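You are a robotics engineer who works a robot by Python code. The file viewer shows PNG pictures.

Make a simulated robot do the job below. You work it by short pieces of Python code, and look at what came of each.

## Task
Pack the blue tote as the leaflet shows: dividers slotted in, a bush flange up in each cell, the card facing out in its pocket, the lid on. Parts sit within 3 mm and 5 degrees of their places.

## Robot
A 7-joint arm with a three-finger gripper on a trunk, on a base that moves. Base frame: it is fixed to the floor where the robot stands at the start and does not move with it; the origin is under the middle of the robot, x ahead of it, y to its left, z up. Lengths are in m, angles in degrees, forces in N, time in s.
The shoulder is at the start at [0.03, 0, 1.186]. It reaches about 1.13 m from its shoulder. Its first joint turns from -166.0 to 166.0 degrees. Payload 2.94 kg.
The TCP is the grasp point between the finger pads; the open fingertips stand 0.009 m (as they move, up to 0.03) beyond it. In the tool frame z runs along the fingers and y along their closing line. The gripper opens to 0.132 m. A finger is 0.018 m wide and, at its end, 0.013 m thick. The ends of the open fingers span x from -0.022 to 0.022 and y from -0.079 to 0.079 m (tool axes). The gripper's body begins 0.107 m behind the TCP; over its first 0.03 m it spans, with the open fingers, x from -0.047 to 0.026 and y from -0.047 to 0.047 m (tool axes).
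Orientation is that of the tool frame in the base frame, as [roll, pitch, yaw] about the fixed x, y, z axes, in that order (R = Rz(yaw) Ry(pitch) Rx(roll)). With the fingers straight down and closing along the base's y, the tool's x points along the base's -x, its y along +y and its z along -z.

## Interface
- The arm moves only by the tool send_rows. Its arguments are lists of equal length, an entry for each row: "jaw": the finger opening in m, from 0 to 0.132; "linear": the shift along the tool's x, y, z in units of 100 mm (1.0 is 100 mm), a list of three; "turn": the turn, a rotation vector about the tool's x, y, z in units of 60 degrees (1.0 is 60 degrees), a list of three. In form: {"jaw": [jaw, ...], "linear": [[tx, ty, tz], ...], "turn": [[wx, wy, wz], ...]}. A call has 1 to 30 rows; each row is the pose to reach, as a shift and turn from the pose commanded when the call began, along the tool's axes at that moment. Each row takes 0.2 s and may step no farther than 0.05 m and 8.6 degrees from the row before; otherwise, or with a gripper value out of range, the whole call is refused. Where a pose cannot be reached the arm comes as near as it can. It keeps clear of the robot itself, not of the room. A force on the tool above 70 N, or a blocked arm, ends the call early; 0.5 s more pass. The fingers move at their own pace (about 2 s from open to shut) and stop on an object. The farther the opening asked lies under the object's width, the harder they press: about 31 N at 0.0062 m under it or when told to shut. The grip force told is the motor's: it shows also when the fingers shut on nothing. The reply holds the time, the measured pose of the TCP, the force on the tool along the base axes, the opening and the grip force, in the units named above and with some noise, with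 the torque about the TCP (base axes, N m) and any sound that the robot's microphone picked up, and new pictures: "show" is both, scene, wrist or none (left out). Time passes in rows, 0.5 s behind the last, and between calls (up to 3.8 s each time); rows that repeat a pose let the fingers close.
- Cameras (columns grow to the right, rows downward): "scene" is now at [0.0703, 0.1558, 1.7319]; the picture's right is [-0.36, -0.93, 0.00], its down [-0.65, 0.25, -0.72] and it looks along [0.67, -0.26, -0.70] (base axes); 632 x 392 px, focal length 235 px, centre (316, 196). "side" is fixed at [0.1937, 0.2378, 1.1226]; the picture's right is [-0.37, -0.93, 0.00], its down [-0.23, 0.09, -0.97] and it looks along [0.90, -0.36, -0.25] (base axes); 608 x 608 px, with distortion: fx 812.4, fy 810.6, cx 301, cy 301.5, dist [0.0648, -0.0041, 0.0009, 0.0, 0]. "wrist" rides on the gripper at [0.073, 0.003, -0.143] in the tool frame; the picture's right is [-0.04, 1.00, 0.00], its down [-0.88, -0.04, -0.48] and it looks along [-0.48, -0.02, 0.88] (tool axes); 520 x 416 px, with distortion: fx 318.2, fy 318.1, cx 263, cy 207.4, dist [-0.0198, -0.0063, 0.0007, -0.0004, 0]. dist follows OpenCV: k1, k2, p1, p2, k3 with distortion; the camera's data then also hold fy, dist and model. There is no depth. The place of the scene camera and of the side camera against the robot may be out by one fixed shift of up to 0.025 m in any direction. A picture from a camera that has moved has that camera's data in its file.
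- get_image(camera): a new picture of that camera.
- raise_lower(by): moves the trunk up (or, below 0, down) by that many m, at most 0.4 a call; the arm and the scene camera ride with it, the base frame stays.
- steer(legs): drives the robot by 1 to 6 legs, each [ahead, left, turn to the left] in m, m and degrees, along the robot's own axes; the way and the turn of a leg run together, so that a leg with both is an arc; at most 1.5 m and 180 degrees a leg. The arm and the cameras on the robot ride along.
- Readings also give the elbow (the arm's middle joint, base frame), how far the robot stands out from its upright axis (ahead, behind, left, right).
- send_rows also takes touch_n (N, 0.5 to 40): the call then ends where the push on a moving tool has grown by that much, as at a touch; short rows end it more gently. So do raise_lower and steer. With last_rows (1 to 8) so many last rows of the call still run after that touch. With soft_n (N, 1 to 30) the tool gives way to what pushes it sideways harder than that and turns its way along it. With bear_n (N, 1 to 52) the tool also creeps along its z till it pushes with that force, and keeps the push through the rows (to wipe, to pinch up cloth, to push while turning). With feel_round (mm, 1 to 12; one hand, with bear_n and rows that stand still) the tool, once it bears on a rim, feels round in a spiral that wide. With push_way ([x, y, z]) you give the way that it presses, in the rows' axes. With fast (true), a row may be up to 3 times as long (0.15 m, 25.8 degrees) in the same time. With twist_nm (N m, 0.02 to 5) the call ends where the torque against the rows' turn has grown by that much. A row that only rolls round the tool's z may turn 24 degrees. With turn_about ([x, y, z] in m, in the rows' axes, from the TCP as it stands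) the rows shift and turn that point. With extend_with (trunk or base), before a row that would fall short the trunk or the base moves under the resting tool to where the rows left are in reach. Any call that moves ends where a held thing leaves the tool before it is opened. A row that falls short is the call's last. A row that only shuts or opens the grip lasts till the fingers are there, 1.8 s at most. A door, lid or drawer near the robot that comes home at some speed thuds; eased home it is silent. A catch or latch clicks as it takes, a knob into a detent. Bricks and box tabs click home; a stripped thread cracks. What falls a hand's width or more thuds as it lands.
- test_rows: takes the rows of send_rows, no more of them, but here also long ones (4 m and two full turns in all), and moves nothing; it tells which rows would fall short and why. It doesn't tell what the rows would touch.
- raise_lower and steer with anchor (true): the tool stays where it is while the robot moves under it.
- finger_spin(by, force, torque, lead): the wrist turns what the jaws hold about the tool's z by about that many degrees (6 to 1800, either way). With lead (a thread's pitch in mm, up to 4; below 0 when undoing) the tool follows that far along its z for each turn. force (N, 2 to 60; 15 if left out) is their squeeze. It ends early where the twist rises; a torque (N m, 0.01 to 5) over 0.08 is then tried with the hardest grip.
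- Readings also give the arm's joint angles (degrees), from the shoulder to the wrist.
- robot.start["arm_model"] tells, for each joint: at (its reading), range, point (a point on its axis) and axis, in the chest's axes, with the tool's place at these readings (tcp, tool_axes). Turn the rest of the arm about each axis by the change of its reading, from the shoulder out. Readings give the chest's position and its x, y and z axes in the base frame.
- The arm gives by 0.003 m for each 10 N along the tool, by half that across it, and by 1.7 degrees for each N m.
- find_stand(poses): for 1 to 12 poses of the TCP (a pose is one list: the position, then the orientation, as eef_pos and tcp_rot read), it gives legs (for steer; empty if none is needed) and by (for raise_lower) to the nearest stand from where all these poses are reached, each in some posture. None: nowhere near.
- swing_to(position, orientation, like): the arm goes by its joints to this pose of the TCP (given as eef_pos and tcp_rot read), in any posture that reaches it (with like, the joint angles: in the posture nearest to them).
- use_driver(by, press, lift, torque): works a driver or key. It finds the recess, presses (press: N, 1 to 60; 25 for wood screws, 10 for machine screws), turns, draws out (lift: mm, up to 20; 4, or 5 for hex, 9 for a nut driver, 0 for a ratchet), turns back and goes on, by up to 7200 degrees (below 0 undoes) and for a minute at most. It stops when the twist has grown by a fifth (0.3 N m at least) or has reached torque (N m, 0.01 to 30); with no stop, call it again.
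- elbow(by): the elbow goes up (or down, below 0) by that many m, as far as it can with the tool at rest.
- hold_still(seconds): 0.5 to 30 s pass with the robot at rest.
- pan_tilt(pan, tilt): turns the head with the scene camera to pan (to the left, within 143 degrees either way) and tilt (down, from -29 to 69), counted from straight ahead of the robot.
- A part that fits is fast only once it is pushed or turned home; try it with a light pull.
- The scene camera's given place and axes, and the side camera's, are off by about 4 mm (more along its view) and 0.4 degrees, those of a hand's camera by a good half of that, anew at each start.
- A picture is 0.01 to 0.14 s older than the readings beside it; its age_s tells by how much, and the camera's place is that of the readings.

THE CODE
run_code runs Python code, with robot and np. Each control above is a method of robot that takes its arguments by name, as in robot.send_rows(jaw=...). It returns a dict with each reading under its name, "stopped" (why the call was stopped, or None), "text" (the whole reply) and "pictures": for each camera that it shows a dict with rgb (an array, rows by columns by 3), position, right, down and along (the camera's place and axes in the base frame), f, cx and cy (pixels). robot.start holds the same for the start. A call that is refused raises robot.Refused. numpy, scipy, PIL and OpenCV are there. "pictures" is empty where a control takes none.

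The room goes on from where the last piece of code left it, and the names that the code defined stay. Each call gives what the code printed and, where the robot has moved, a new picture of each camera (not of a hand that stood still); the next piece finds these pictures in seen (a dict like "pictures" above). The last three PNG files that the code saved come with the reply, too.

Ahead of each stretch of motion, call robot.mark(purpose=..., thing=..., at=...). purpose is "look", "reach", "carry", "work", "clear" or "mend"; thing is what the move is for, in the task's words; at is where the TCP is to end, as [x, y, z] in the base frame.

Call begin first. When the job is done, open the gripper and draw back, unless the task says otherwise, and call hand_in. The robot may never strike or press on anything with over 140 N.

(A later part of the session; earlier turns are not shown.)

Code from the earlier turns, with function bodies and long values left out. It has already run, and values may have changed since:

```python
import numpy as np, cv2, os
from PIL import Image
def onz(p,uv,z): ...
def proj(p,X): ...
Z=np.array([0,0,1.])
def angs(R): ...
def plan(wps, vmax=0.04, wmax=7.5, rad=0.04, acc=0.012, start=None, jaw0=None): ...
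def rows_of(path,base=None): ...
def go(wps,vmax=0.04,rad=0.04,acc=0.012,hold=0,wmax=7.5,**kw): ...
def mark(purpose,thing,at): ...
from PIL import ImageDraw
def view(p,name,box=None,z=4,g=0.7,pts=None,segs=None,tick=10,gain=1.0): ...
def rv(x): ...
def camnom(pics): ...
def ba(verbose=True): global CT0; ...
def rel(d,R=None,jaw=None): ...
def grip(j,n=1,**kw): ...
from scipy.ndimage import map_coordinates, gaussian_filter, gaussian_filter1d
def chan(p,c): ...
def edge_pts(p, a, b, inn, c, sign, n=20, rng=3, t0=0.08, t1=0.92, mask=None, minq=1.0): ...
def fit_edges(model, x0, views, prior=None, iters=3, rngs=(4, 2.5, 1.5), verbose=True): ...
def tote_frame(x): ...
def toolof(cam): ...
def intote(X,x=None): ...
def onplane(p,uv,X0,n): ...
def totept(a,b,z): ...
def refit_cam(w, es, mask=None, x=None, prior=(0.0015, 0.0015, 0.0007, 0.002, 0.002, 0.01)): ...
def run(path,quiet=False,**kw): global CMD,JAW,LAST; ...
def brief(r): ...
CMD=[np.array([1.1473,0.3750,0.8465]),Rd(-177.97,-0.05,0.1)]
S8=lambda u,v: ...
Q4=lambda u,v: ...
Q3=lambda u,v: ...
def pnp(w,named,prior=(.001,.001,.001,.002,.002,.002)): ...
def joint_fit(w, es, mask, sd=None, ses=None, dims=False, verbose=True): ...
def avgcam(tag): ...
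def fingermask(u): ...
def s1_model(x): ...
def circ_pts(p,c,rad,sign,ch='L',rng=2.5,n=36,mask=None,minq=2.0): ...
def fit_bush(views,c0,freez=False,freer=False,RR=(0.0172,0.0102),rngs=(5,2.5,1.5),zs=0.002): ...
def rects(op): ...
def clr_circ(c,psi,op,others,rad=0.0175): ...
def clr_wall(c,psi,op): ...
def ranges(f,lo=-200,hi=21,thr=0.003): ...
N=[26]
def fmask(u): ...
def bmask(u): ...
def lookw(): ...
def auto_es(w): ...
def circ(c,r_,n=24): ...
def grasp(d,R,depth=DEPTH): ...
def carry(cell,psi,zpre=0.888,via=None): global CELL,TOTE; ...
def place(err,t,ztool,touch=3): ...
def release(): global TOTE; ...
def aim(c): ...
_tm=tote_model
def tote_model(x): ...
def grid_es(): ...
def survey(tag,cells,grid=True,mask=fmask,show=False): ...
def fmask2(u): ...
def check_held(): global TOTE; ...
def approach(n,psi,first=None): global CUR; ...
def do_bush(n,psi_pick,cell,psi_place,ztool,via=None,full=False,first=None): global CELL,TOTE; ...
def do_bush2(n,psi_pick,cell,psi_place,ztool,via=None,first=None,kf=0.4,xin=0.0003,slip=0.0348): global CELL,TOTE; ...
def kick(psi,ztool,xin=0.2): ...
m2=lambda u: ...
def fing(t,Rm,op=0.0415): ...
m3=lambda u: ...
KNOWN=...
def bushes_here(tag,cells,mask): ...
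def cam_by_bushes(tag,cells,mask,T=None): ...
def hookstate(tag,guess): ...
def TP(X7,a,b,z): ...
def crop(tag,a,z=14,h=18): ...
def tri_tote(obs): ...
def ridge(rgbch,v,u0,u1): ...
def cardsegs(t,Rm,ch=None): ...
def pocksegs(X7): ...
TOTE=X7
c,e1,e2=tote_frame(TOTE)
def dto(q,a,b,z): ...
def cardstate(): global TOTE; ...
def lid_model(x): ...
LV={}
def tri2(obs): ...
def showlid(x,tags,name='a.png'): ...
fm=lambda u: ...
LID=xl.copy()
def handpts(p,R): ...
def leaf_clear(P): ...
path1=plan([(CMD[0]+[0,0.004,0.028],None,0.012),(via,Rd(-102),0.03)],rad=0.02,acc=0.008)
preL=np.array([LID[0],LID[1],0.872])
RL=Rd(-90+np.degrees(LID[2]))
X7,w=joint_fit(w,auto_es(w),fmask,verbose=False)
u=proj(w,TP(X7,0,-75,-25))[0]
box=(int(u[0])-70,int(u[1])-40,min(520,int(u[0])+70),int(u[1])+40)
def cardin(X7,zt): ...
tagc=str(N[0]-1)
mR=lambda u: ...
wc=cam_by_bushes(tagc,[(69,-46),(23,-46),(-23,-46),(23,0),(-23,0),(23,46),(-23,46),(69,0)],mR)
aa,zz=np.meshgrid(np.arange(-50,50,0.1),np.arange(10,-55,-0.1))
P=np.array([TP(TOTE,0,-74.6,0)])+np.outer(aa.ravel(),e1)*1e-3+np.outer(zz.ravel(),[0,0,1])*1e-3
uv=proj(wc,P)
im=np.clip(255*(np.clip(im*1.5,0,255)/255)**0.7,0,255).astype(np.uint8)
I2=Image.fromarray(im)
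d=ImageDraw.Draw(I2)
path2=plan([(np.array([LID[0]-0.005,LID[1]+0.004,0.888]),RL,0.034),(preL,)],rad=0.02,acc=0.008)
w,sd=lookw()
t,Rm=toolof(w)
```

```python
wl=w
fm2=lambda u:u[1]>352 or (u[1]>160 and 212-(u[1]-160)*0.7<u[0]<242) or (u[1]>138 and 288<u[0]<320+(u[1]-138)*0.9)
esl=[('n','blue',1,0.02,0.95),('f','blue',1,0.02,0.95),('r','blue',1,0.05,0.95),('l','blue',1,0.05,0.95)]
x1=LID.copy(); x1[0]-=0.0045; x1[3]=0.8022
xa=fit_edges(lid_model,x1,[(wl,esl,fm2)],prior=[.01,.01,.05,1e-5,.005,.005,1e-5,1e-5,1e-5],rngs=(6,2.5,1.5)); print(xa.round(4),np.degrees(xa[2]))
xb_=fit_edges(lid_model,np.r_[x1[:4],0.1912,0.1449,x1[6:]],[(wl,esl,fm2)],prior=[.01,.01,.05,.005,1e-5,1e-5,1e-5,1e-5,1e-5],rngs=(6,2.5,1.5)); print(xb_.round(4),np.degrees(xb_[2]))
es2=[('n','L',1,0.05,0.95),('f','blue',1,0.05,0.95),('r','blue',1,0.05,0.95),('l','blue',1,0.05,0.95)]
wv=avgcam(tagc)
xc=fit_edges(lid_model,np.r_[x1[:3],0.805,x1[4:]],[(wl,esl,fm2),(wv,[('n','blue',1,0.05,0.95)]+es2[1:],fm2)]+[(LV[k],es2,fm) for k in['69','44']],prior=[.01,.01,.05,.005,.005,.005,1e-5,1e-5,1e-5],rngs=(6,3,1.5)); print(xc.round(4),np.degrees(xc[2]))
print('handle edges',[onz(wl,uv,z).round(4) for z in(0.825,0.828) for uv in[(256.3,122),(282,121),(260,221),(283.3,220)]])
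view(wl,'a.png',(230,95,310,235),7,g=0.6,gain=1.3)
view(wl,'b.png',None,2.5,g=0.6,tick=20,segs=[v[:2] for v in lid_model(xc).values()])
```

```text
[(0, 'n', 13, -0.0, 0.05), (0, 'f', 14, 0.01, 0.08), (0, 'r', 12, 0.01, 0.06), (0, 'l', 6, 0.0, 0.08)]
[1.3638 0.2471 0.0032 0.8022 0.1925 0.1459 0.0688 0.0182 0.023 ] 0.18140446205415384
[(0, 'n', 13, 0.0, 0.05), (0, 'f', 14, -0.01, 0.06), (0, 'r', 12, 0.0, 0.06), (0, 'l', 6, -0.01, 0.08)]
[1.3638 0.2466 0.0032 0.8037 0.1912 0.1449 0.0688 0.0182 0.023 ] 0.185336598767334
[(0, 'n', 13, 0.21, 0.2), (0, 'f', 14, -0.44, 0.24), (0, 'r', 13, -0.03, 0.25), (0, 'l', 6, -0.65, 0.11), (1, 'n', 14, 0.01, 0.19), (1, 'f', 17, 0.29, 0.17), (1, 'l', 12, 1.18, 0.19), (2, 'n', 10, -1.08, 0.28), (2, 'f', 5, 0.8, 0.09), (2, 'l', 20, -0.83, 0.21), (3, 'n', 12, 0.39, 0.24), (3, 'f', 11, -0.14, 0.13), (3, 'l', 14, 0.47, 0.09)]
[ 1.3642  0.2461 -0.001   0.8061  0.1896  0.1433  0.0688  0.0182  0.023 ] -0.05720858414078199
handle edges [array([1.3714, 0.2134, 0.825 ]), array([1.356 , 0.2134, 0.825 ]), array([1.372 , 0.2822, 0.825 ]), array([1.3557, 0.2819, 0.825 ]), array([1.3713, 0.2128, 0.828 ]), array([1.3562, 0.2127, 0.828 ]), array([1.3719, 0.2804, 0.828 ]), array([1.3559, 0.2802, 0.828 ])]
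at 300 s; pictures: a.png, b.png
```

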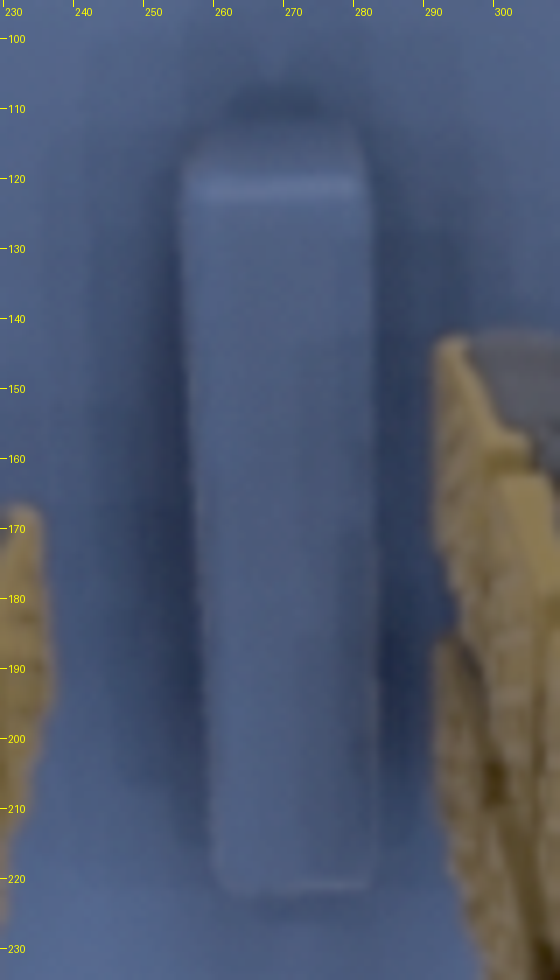

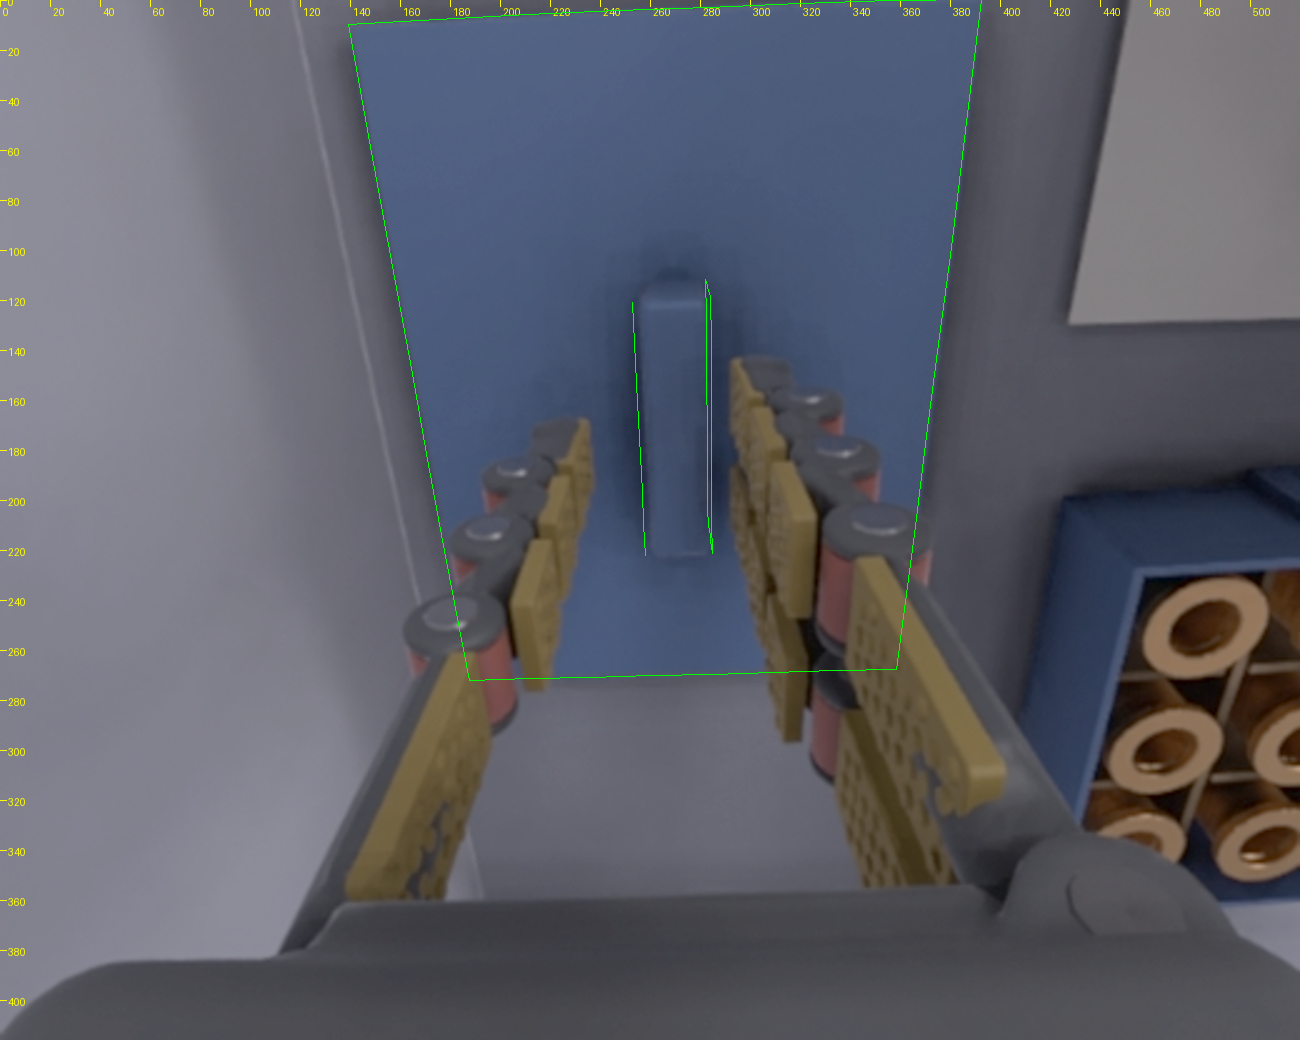

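```python
LID=xb_.copy(); LID[7]=0.0155
d=np.array([LID[0],LID[1],0.8432])-t; print(d*1e3)
r=go([rel([d[0],d[1],-0.008],None,0.030),rel(d,None,0.026)],vmax=0.006,acc=0.004,rad=0.003,touch_n=4)
assert not r['stopped']
r=grip(0.006,2)
w,sd=lookw(); t,Rm=toolof(w); print(t,angs(Rm))
fm3=lambda u:u[1]>352 or (u[1]>160 and 222-(u[1]-160)*0.7<u[0]<260) or (u[1]>138 and 265<u[0]<305+(u[1]-138)*0.9)
xg=fit_edges(lid_model,LID,[(w,esl,fm3)],prior=[.01,.01,.05,.005,1e-5,1e-5,1e-5,1e-5,1e-5],rngs=(6,2.5,1.5)); print(xg.round(4),np.degrees(xg[2]))
view(w,'a.png',None,2.5,g=0.6,tick=20,segs=[v[:2] for v in lid_model(xg).values()])
view(sd,'b.png',(180,230,310,325),9,g=0.7,tick=10)
```

```text
[ -3.9915   1.7771 -29.0608]
t 302.1 stop  P [1.3629 0.2476 0.843 ] ang [-89.7  -0.2  -0.3] F [ 0.1 -0.1 -0.3] M [-0.03  0.02  0.  ] w 0.0255 gf 0.1 q [33.9, 48.2, 33.9, 65.8, -0.6, 31.7, -33.6]
   meas-cmd mm [-1.  -0.4  0.1] deg [-0.2  -0.3   0.03]
t 303.2 stop  P [1.3627 0.2476 0.8428] ang [-89.7  -0.2  -0.3] F [ 0.2 -0.   0.3] M [-0.11 -0.    0.  ] w 0.0162 gf 30.8 q [33.8, 48.2, 33.9, 65.8, -0.6, 31.8, -33.5]
    ['mean force: [0.18, -0.13, 0.12]']
   meas-cmd mm [-1.1 -0.3 -0.1] deg [-0.2  -0.3   0.03]
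[1.3637 0.248  0.843 ] [-89.6747  -0.2272  -0.3073]
[(0, 'n', 13, 0.0, 0.09), (0, 'f', 16, 0.0, 0.07), (0, 'l', 1, 0.0, 0.0)]
[1.3638 0.2468 0.0046 0.8034 0.1912 0.1449 0.0688 0.0155 0.023 ] 0.2637490514759325
at 303 s; pictures: scene, wrist, side, a.png, b.png
```

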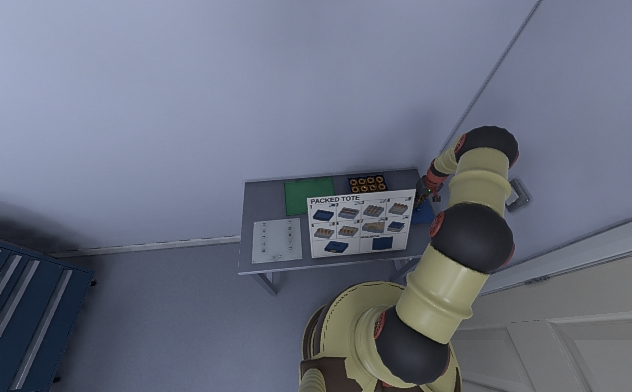

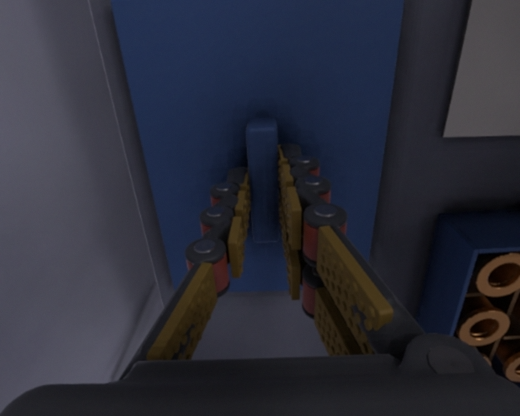

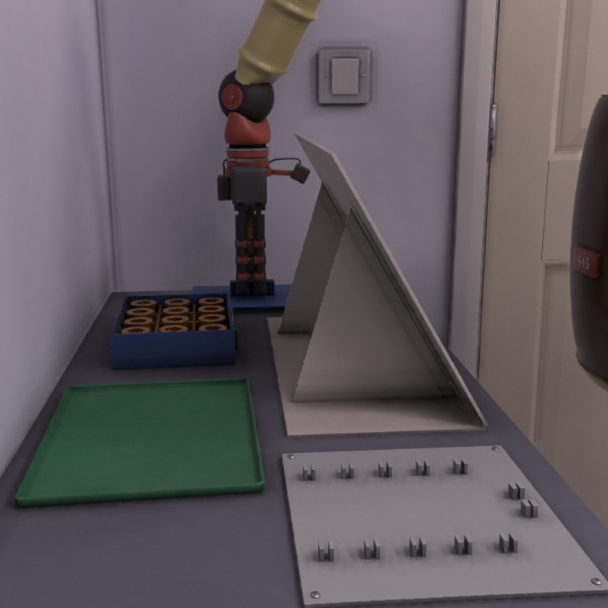

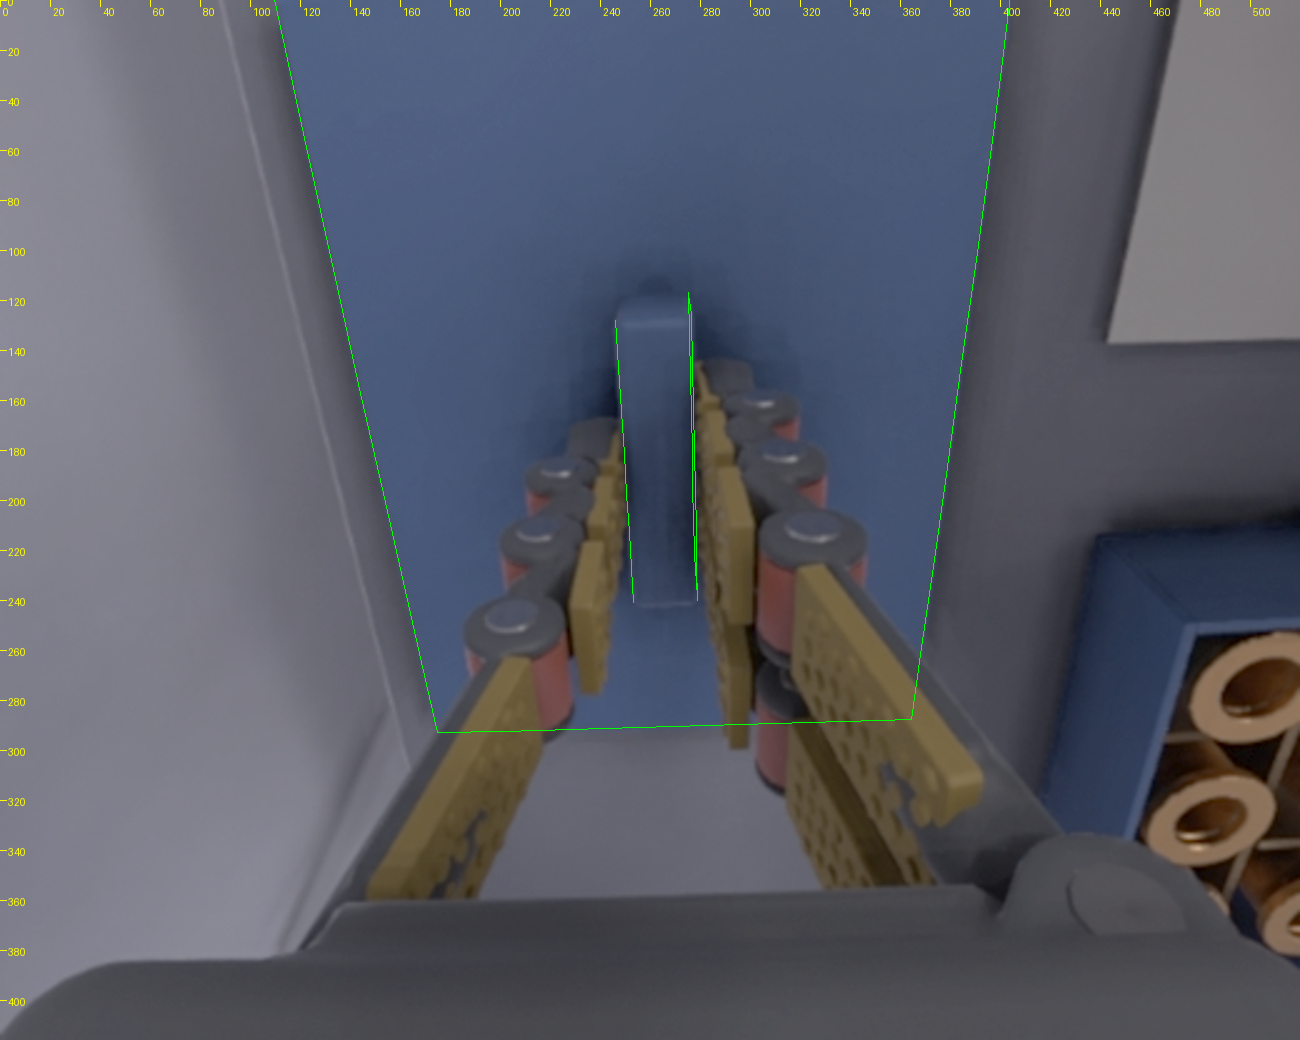

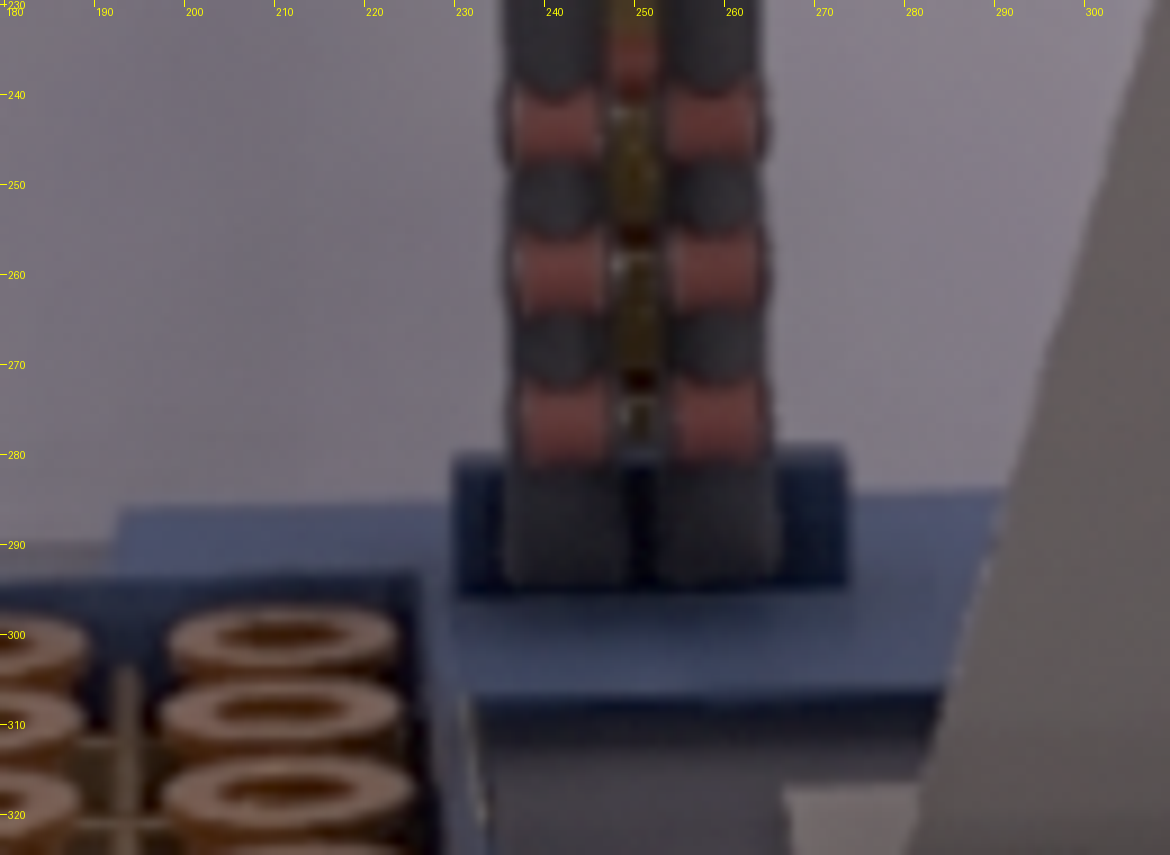

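```python
Rl=rv([0,0,xg[2]]); LH=(Rm.T@(np.array([xg[0],xg[1],xg[3]])-t),Rm.T@Rl)   # lid top centre and axes in the tool frame
print(LH[0]*1e3)
RP=rv([0,0,np.pi/2+TOTE[2]-xg[2]])@CMD[1]; print(angs(RP))
pause=TP(TOTE,48,0,0); pause[2]=0.9025
mark('carry','lid',[TOTE[0],TOTE[1],0.8805])
path=plan([(CMD[0]+[0,0,0.045],),(CMD[0]+[-0.012,0.008,0.066],rv([0,0,np.radians(4)])@CMD[1]),(pause+[0.004,-0.002,0.005],RP),(pause,)],rad=0.022,acc=0.006,vmax=0.035,wmax=7)
def lidpts(p,R,z=-0.0104):
    c=p+R@LH[0]; A=R@LH[1]; P=[]
    for s in np.linspace(-1,1,9):
        for sg in(1,-1): P+=[c+A@np.array([sg*0.0725,s*0.0956,z]),c+A@np.array([s*0.0725,sg*0.0956,z])]
    return np.array(P)
for p,R,j in path:
    P=lidpts(p,R); q=np.array([intote(x) for x in P]); near=(np.abs(q[:,0])<110)&(np.abs(q[:,1])<90)
    print(p.round(3),round(angs(R)[0]),'u',P[:,0].max().round(3),'v',P[:,1].min().round(3),P[:,1].max().round(3),'over rim',q[near,2].min().round(0) if near.any() else '-','leaf',round(leaf_clear(np.r_[P,handpts(p,R)])*1e3))
print(robot.test_rows(**rows_of(path))['text'])
```

```text
[ 1.0929  0.0513 39.6845]
[2.0779 0.     0.    ]
[1.364 0.248 0.849] -90 u 1.437 v 0.151 0.343 over rim - leaf 73
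[1.364 0.248 0.86 ] -90 u 1.437 v 0.151 0.343 over rim - leaf 70
[1.364 0.248 0.878] -90 u 1.436 v 0.151 0.343 over rim - leaf 65
[1.358 0.252 0.899] -88 u 1.434 v 0.153 0.35 over rim - leaf 61
[1.346 0.26  0.909] -82 u 1.431 v 0.154 0.363 over rim - leaf 59
[1.334 0.267 0.909] -75 u 1.428 v 0.155 0.377 over rim 21.0 leaf 56
[1.322 0.274 0.909] -69 u 1.425 v 0.158 0.389 over rim 21.0 leaf 54
[1.311 0.282 0.909] -62 u 1.42 v 0.162 0.399 over rim 21.0 leaf 54
[1.299 0.289 0.908] -55 u 1.414 v 0.168 0.408 over rim 21.0 leaf 56
[1.287 0.297 0.908] -48 u 1.406 v 0.176 0.415 over rim 21.0 leaf 59
[1.276 0.304 0.908] -41 u 1.396 v 0.186 0.421 over rim 20.0 leaf 64
[1.264 0.311 0.908] -35 u 1.385 v 0.197 0.425 over rim 20.0 leaf 70
[1.252 0.319 0.908] -28 u 1.371 v 0.209 0.427 over rim 20.0 leaf 77
[1.24  0.326 0.908] -21 u 1.357 v 0.224 0.428 over rim 20.0 leaf 84
[1.229 0.334 0.908] -14 u 1.34 v 0.239 0.427 over rim 19.0 leaf 92
[1.219 0.34  0.908] -8 u 1.325 v 0.254 0.425 over rim 19.0 leaf 100
[1.211 0.345 0.908] -4 u 1.312 v 0.266 0.423 over rim 19.0 leaf 107
[1.205 0.349 0.908] 0 u 1.301 v 0.276 0.421 over rim 19.0 leaf 112
[1.2   0.351 0.907] 2 u 1.299 v 0.275 0.427 over rim 18.0 leaf 113
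[1.197 0.353 0.902] 2 u 1.296 v 0.277 0.429 over rim 14.0 leaf 114
every row is in reach
at 303 s; pictures: scene, wrist, side
```

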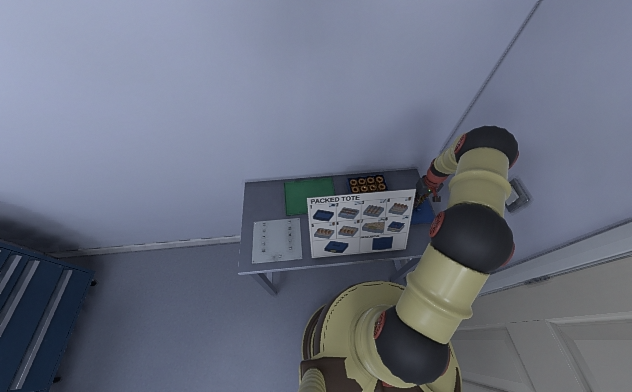

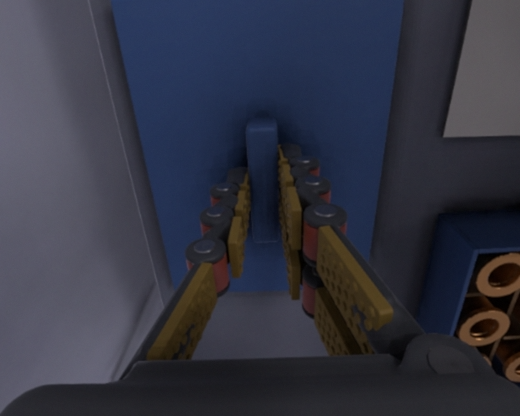

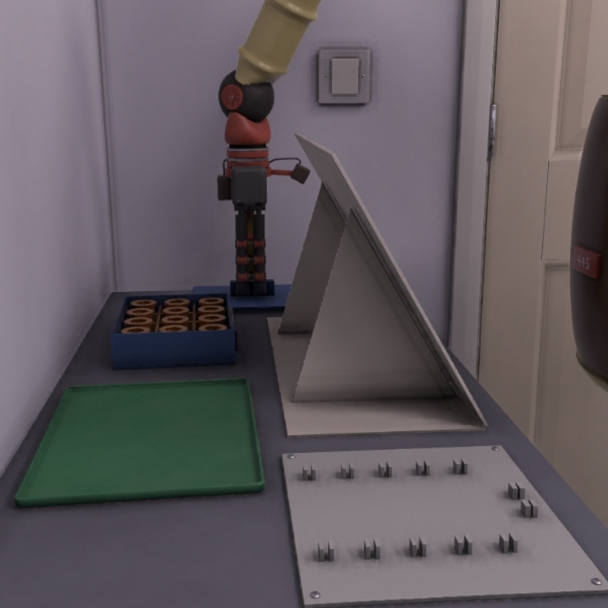

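```python
mS=lambda u:u[1]>350 or (u[1]>140 and 262<u[0]<300+(u[1]-140)*0.5)
for tag in ['83','86']:
    w=avgcam(tag); X7,w=joint_fit(w,auto_es(w),fmask,verbose=False); out=[]
    for cell in KNOWN:
        x,k,m=fit_bush([(w,mS)],TP(X7,cell[0],cell[1],-4.5),RR=(0.0173,0.0096)); out.append((cell,tuple((intote(x[:3],X7)[:2]-cell).round(1).tolist()),k))
    print(tag,out)
view(avgcam('83'),'a.png',(250,0,520,280),4.5,g=0.55,tick=20)
```

```text
tote [1.1489 0.3513 0.038  0.8378 0.1912 0.1449 0.0029] 2.18 cam shift [ 0.  -0.  -0.6] [-0.02  0.01 -0.  ]
83 [((23, 46), (-0.5, 0.8), 72), ((69, 46), (0.7, -0.8), 72), ((-23, 46), (-0.7, -0.3), 72), ((-69, 46), (1.1, 0.1), 72), ((69, 0), (0.1, -0.2), 57), ((23, 0), (0.1, 0.4), 72), ((-23, 0), (0.6, 0.1), 72), ((-69, 0), (1.6, 1.2), 72), ((23, -46), (0.4, -0.3), 11), ((-23, -46), (0.8, -0.2), 68), ((69, -46), (0.0, -0.0), 0), ((-69, -46), (-0.5, -0.7), 72)]
tote [1.1489 0.3513 0.0362 0.8378 0.1912 0.1449 0.0029] 2.07 cam shift [ 0.  -0.  -1.1] [-0.01  0.    0.  ]
86 [((23, 46), (-0.4, 0.8), 64), ((69, 46), (0.9, -0.8), 64), ((-23, 46), (-0.6, -0.2), 72), ((-69, 46), (1.1, 0.2), 62), ((69, 0), (0.2, -0.0), 50), ((23, 0), (0.4, 0.4), 72), ((-23, 0), (0.7, 0.2), 72), ((-69, 0), (1.6, 1.2), 71), ((23, -46), (0.1, -0.5), 7), ((-23, -46), (1.0, -0.2), 56), ((69, -46), (0.0, 0.0), 0), ((-69, -46), (-0.3, -0.8), 72)]
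at 303 s; pictures: a.png
```

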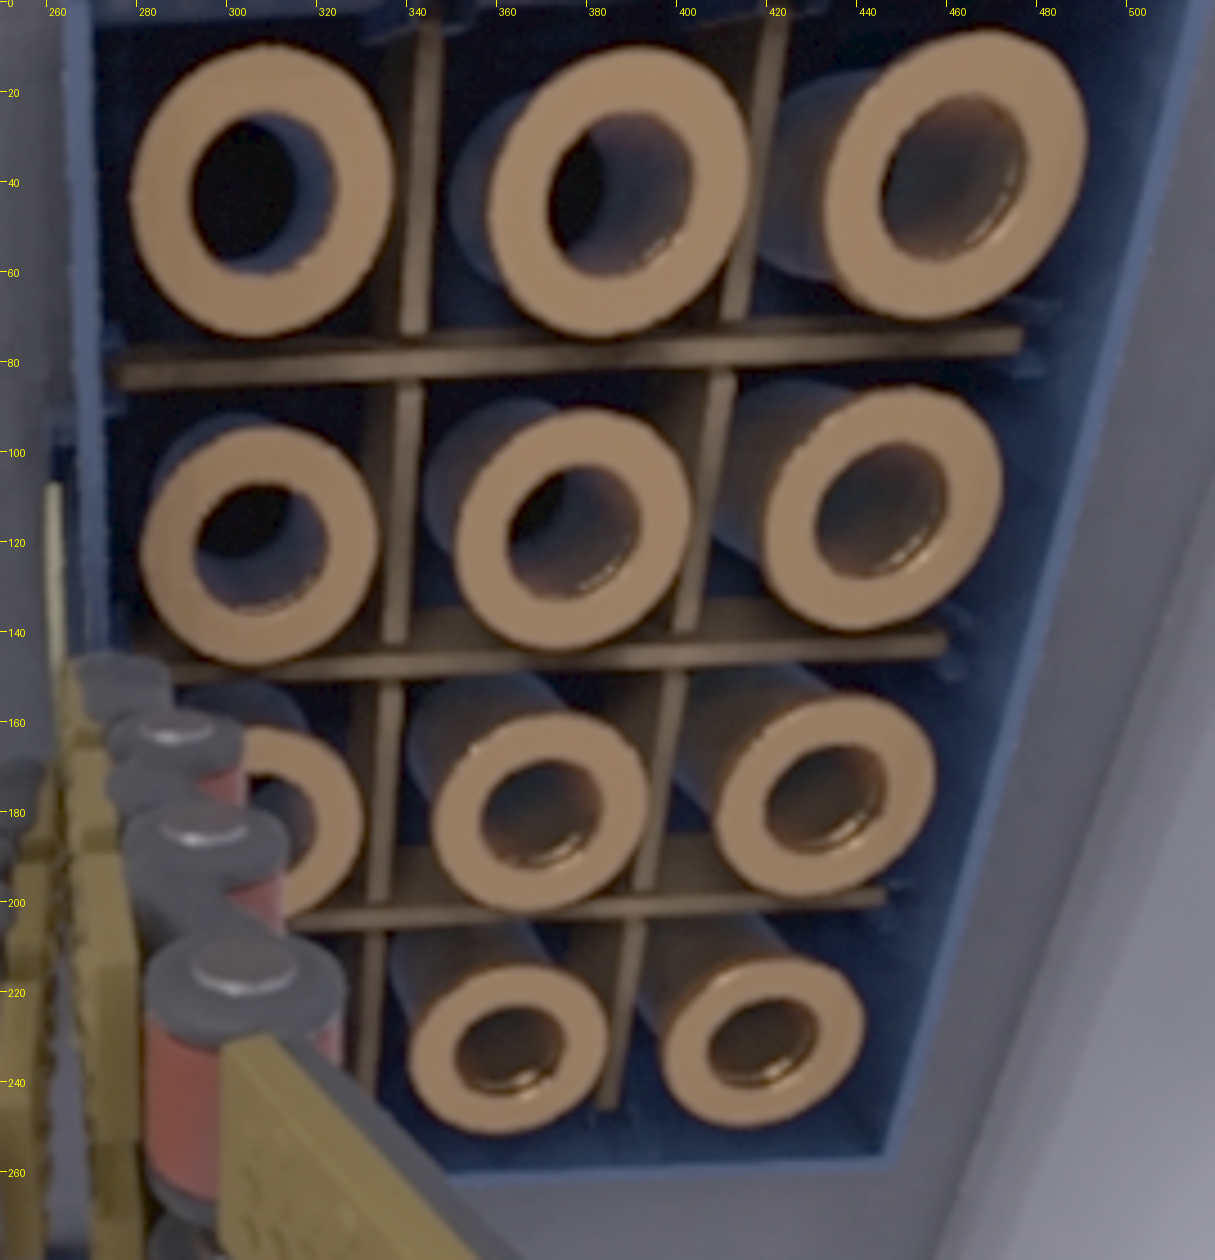

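```python
res=[]
for tag in ['58','60','61','62','69','70','71','76','80','83','84','85','86']:
    w=avgcam(tag); X7,w=joint_fit(w,auto_es(w),fmask,verbose=False)
    mk=mS if int(tag)>=83 else m2
    x,k,m=fit_bush([(w,mk)],TP(X7,-67.6,1,-4.5),RR=(0.0173,0.0096)); res.append((tag,intote(x[:3],X7)[:2].round(2),k,round(m,2)))
for r_ in res: print(r_)
```

```text
tote [1.1473 0.3514 0.0374 0.8378 0.1912 0.1449 0.0029] 2.14 cam shift [ 0.1 -0.   0.2] [-0. -0. -0.]
tote [1.1482 0.3533 0.0368 0.8378 0.1912 0.1449 0.0029] 2.11 cam shift [ 0.  -0.1 -0.1] [ 0.03  0.02 -0.  ]
tote [1.1473 0.353  0.0371 0.8378 0.1912 0.1449 0.0029] 2.12 cam shift [ 0.1 -0.1 -0.9] [ 0.01  0.01 -0.  ]
tote [1.1485 0.353  0.0366 0.8378 0.1912 0.1449 0.0029] 2.1 cam shift [ 0.  -0.1 -0.1] [ 0.04  0.02 -0.  ]
tote [1.1475 0.3523 0.0365 0.8378 0.1912 0.1449 0.0029] 2.09 cam shift [ 0. -0. -0.] [-0. -0. -0.]
tote [1.1489 0.3521 0.0372 0.8378 0.1912 0.1449 0.0029] 2.13 cam shift [ 0.  -0.  -0.7] [-0.03 -0.01 -0.  ]
tote [1.1488 0.3527 0.0376 0.8378 0.1912 0.1449 0.0029] 2.15 cam shift [ 0.  -0.   0.2] [ 0.01  0.01 -0.  ]
tote [1.1491 0.3513 0.0369 0.8378 0.1912 0.1449 0.0029] 2.11 cam shift [-0.  -0.  -0.7] [-0.02  0.02 -0.  ]
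tote [1.1496 0.352  0.0372 0.8378 0.1912 0.1449 0.0029] 2.13 cam shift [-0.  -0.  -0.2] [-0.02  0.03 -0.  ]
tote [1.1489 0.3513 0.038  0.8378 0.1912 0.1449 0.0029] 2.18 cam shift [ 0.  -0.  -0.6] [-0.02  0.01 -0.  ]
tote [1.1489 0.3513 0.0376 0.8378 0.1912 0.1449 0.0029] 2.15 cam shift [-0.  -0.  -0.9] [-0.02  0.01 -0.  ]
tote [1.1489 0.3512 0.0363 0.8378 0.1912 0.1449 0.0029] 2.08 cam shift [ 0.   0.  -0.1] [-0.    0.01 -0.  ]
tote [1.1489 0.3513 0.0362 0.8378 0.1912 0.1449 0.0029] 2.07 cam shift [ 0.  -0.  -1.1] [-0.01  0.    0.  ]
('58', array([-67.69,   0.88]), 71, 0.1)
('60', array([-67.73,   0.98]), 72, 0.11)
('61', array([-67.74,   1.12]), 55, 0.3)
('62', array([-67.72,   1.03]), 72, 0.19)
('69', array([-67.71,   1.11]), 62, 0.2)
('70', array([-68.93,   1.06]), 50, 0.26)
('71', array([-68.9 ,   1.07]), 57, 0.22)
('76', array([-67.35,   1.01]), 8, 0.13)
('80', array([-67.52,   0.91]), 12, 0.27)
('83', array([-67.43,   1.16]), 72, 0.18)
('84', array([-67.55,   1.14]), 72, 0.11)
('85', array([-67.46,   1.17]), 72, 0.11)
('86', array([-67.36,   1.19]), 72, 0.12)
at 303 s; pictures: none, as the robot has not moved
```

```python
for tag in ['46','60','62','66','69','57','83','86']:
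    w=avgcam(tag); X7,w=joint_fit(w,auto_es(w),fmask,verbose=False)
    def gm(x):
        c,e1,e2=tote_frame(X7); c=c+Z*(-0.0135); M={}
        for i in range(2):
            for sg in(-1,1): M[f'L{i}{sg}']=(c+e2*(x[i]+sg*x[5]/2)-e1*.092,c+e2*(x[i]+sg*x[5]/2)+e1*.092,-sg*e2)
        for i in range(3):
            for sg in(-1,1): M[f'S{i}{sg}']=(c+e1*(x[2+i]+sg*x[5]/2)-e2*.069,c+e1*(x[2+i]+sg*x[5]/2)+e2*.069,-sg*e1)
        return M
    x=fit_edges(gm,[-.023,.023,-.046,0,.046,.003],[(w,grid_es(),mS if int(tag)>=83 else fmask)],prior=[.003]*5+[.0003],rngs=(2.5,1.5,1.5),verbose=False); print('   ',tag,(x*1e3).round(2))
```

```text
tote [1.149  0.352  0.0372 0.8378 0.1912 0.1449 0.0029] 2.13 cam shift [-0.  -0.  -0.7] [-0.01  0.   -0.  ]
    46 [-23.37  22.96 -46.    -0.02  46.02   3.26]
tote [1.1482 0.3533 0.0368 0.8378 0.1912 0.1449 0.0029] 2.11 cam shift [ 0.  -0.1 -0.1] [ 0.03  0.02 -0.  ]
    60 [-23.72  22.62 -45.98  -0.22  46.     3.19]
tote [1.1485 0.353  0.0366 0.8378 0.1912 0.1449 0.0029] 2.1 cam shift [ 0.  -0.1 -0.1] [ 0.04  0.02 -0.  ]
    62 [-23.72  22.86 -45.94   0.    46.     3.2 ]
tote [1.148  0.3526 0.0384 0.8378 0.1912 0.1449 0.0029] 2.2 cam shift [ 0.  -0.  -0.4] [-0.01  0.02 -0.  ]
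    66 [-23.76  22.52 -46.18   0.    46.06   3.19]
tote [1.1475 0.3523 0.0365 0.8378 0.1912 0.1449 0.0029] 2.09 cam shift [ 0. -0. -0.] [-0. -0. -0.]
    69 [-23.65  22.56 -45.68   0.34  46.66   3.2 ]
tote [1.1471 0.3512 0.0378 0.8378 0.1912 0.1449 0.0029] 2.17 cam shift [ 0.1  0.  -0.5] [ 0.   -0.01 -0.  ]
    57 [-23.29  22.89 -45.97   0.01  46.     3.23]
tote [1.1489 0.3513 0.038  0.8378 0.1912 0.1449 0.0029] 2.18 cam shift [ 0.  -0.  -0.6] [-0.02  0.01 -0.  ]
    83 [-23.43  22.86 -46.08  -0.1   45.8    3.16]
tote [1.1489 0.3513 0.0362 0.8378 0.1912 0.1449 0.0029] 2.07 cam shift [ 0.  -0.  -1.1] [-0.01  0.    0.  ]
    86 [-23.43  22.87 -45.96   0.03  45.91   3.13]
at 303 s; pictures: none, as the robot has not moved
```

```python
r=run(path)
w,sd=lookw(); t,Rm=toolof(w); print(t,angs(Rm))
def lidsegs(t,Rm,dz=0):
    c=t+Rm@LH[0]; A=Rm@LH[1]; P=[c+A@np.array([a*0.07245,b*0.0956,dz]) for a,b in[(1,1),(1,-1),(-1,-1),(-1,1)]]; return [(P[i],P[(i+1)%4]) for i in range(4)]
view(w,'a.png',None,2.5,g=0.6,tick=20,segs=lidsegs(t,Rm)+[v[:2] for v in _tm(TOTE).values()])
view(sd,'b.png',(100,250,260,375),8,g=0.6,tick=10)
```

```text
t 305.4 stop stopped in row 9: the held thing left the tool; the commanded pose is  P [1.3214 0.2754 0.9092] ang [-66.7   -0.16  -0.39] F [ 0.3 -0.  -0.2] M [0.   0.02 0.  ] w 0.0055 gf 0.1 q [29.3, 41.3, 33.2, 69.9, -0.6, 35.2, -51.9]
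   meas-cmd mm [-0.2  0.4  0.5] deg [-0.16 -0.39  1.45]
[1.3219 0.2764 0.9091] [-66.7786  -0.1933  -0.4386]
at 305 s; pictures: scene, wrist, side, a.png, b.png
```

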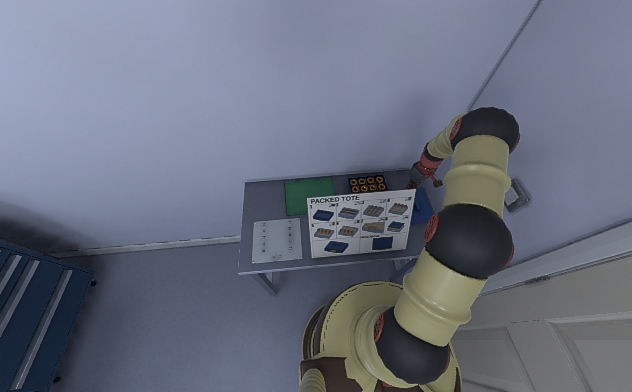

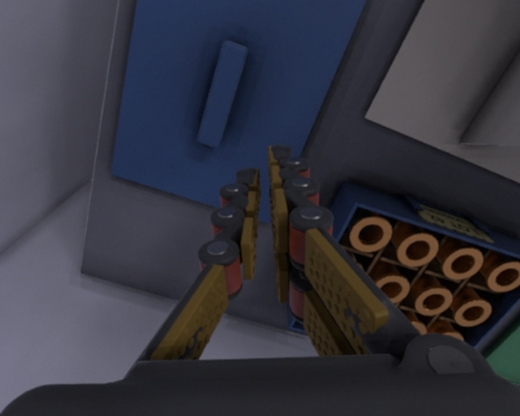

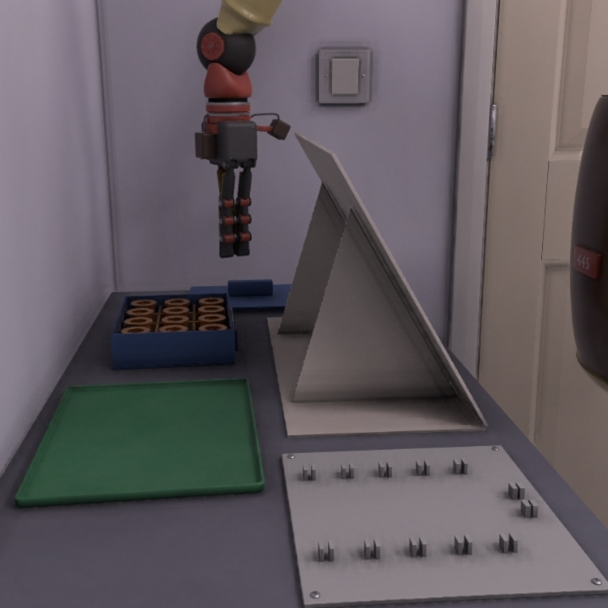

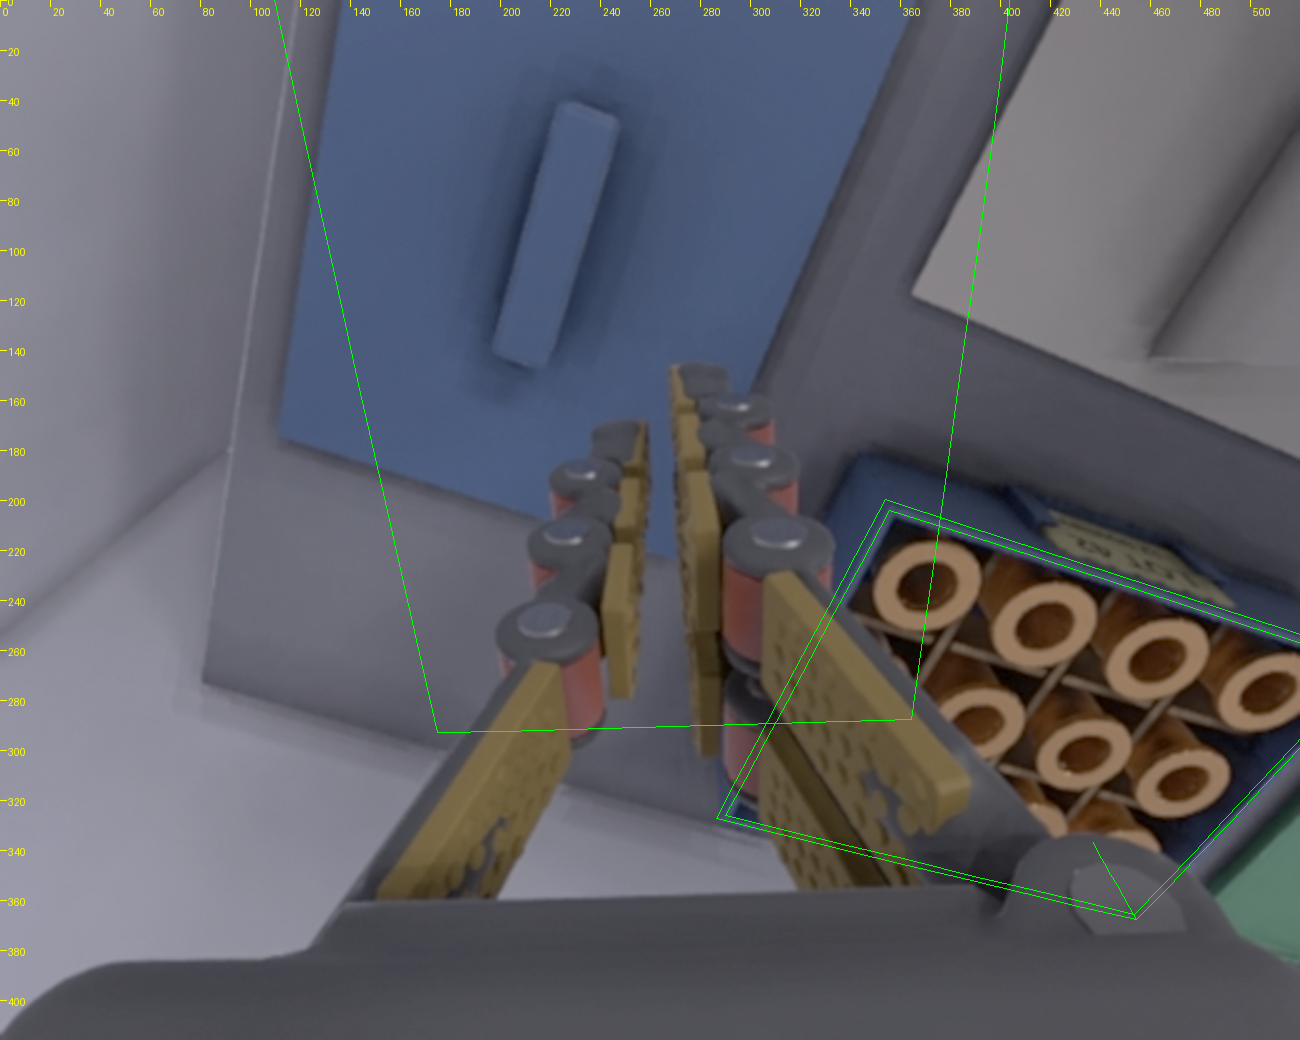

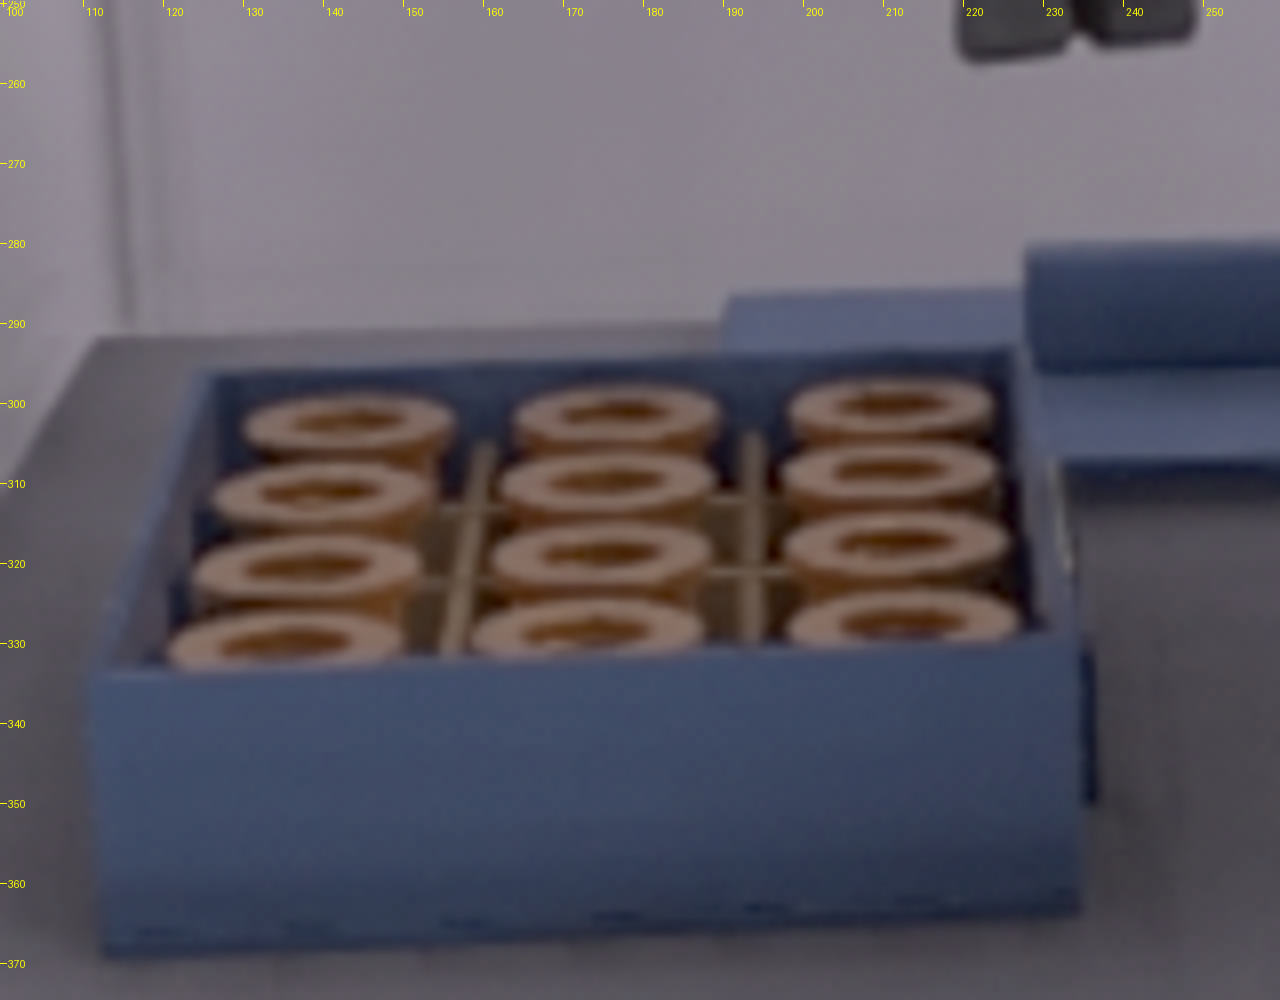

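```python
print(r['text'])
fm4=lambda u:u[1]>352 or (u[1]>160 and 225-(u[1]-160)*0.5<u[0]<262) or (u[1]>138 and 265<u[0]<305+(u[1]-138)*0.9)
x1=xg.copy(); x1[1]+=0.003; x1[2]+=0.02
for it in range(2):
    x1=fit_edges(lid_model,x1,[(w,esl,fm4)],prior=[.01,.01,.1,1e-5,1e-5,1e-5,1e-5,1e-5,1e-5],rngs=(10,4,1.5)); print(x1.round(4),np.degrees(x1[2]))
view(w,'a.png',(80,0,380,240),4,g=0.6,tick=20,segs=[v[:2] for v in lid_model(x1).values()])
view(w,'b.png',(180,25,265,165),8,g=0.6,gain=1.3)
wg=avgcam(str(N[0]-2)); view(wg,'c.png',(215,105,320,260),7,g=0.6,gain=1.5)
```

```text
time: 305.4
eef_pos: [1.3442, -0.123, 0.9092]
tcp_rot: [-179.7, -0.3, -83.7]
force: [0.3, -0.1, -0.2]
wrist_torque: [0.01, 0.02, 0.0]
grip_width: 0.0055
grip_force: 0.1
joint angles: [29.3, 41.3, 33.2, 69.9, -0.6, 35.2, -51.9]
elbow: [1.1385, -0.3164, 1.4935]
joints allow a turn about the tool's z of: [220.0, -120.0]
trunk travel left (down, up): [-0.369, 0.171]
robot x, y, heading: [0.8619, -0.6049, 73.1]
stands out: [0.667, 0.302, 0.27, 0.382]
chest position: [0.8648, -0.5975, 1.3047]
chest axes: [[0.2912, 0.9566, -0.0051], [-0.9566, 0.2912, 0.0024], [0.0038, 0.0042, 1.0]]
head pan, tilt: [-5.1, 58.0]
stopped in row 9: the held thing left the tool; the commanded pose is now the measured one
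[(0, 'n', 11, -0.1, 0.07), (0, 'f', 14, -0.1, 0.12), (0, 'l', 12, 0.0, 0.08)]
[1.3647 0.2496 0.0209 0.8034 0.1912 0.1449 0.0688 0.0155 0.023 ] 1.1952106645010685
[(0, 'n', 11, -0.1, 0.07), (0, 'f', 14, -0.1, 0.12), (0, 'l', 12, 0.0, 0.08)]
[1.3647 0.2496 0.0209 0.8034 0.1912 0.1449 0.0688 0.0155 0.023 ] 1.195023437574996
at 305 s; pictures: a.png, b.png, c.png
```

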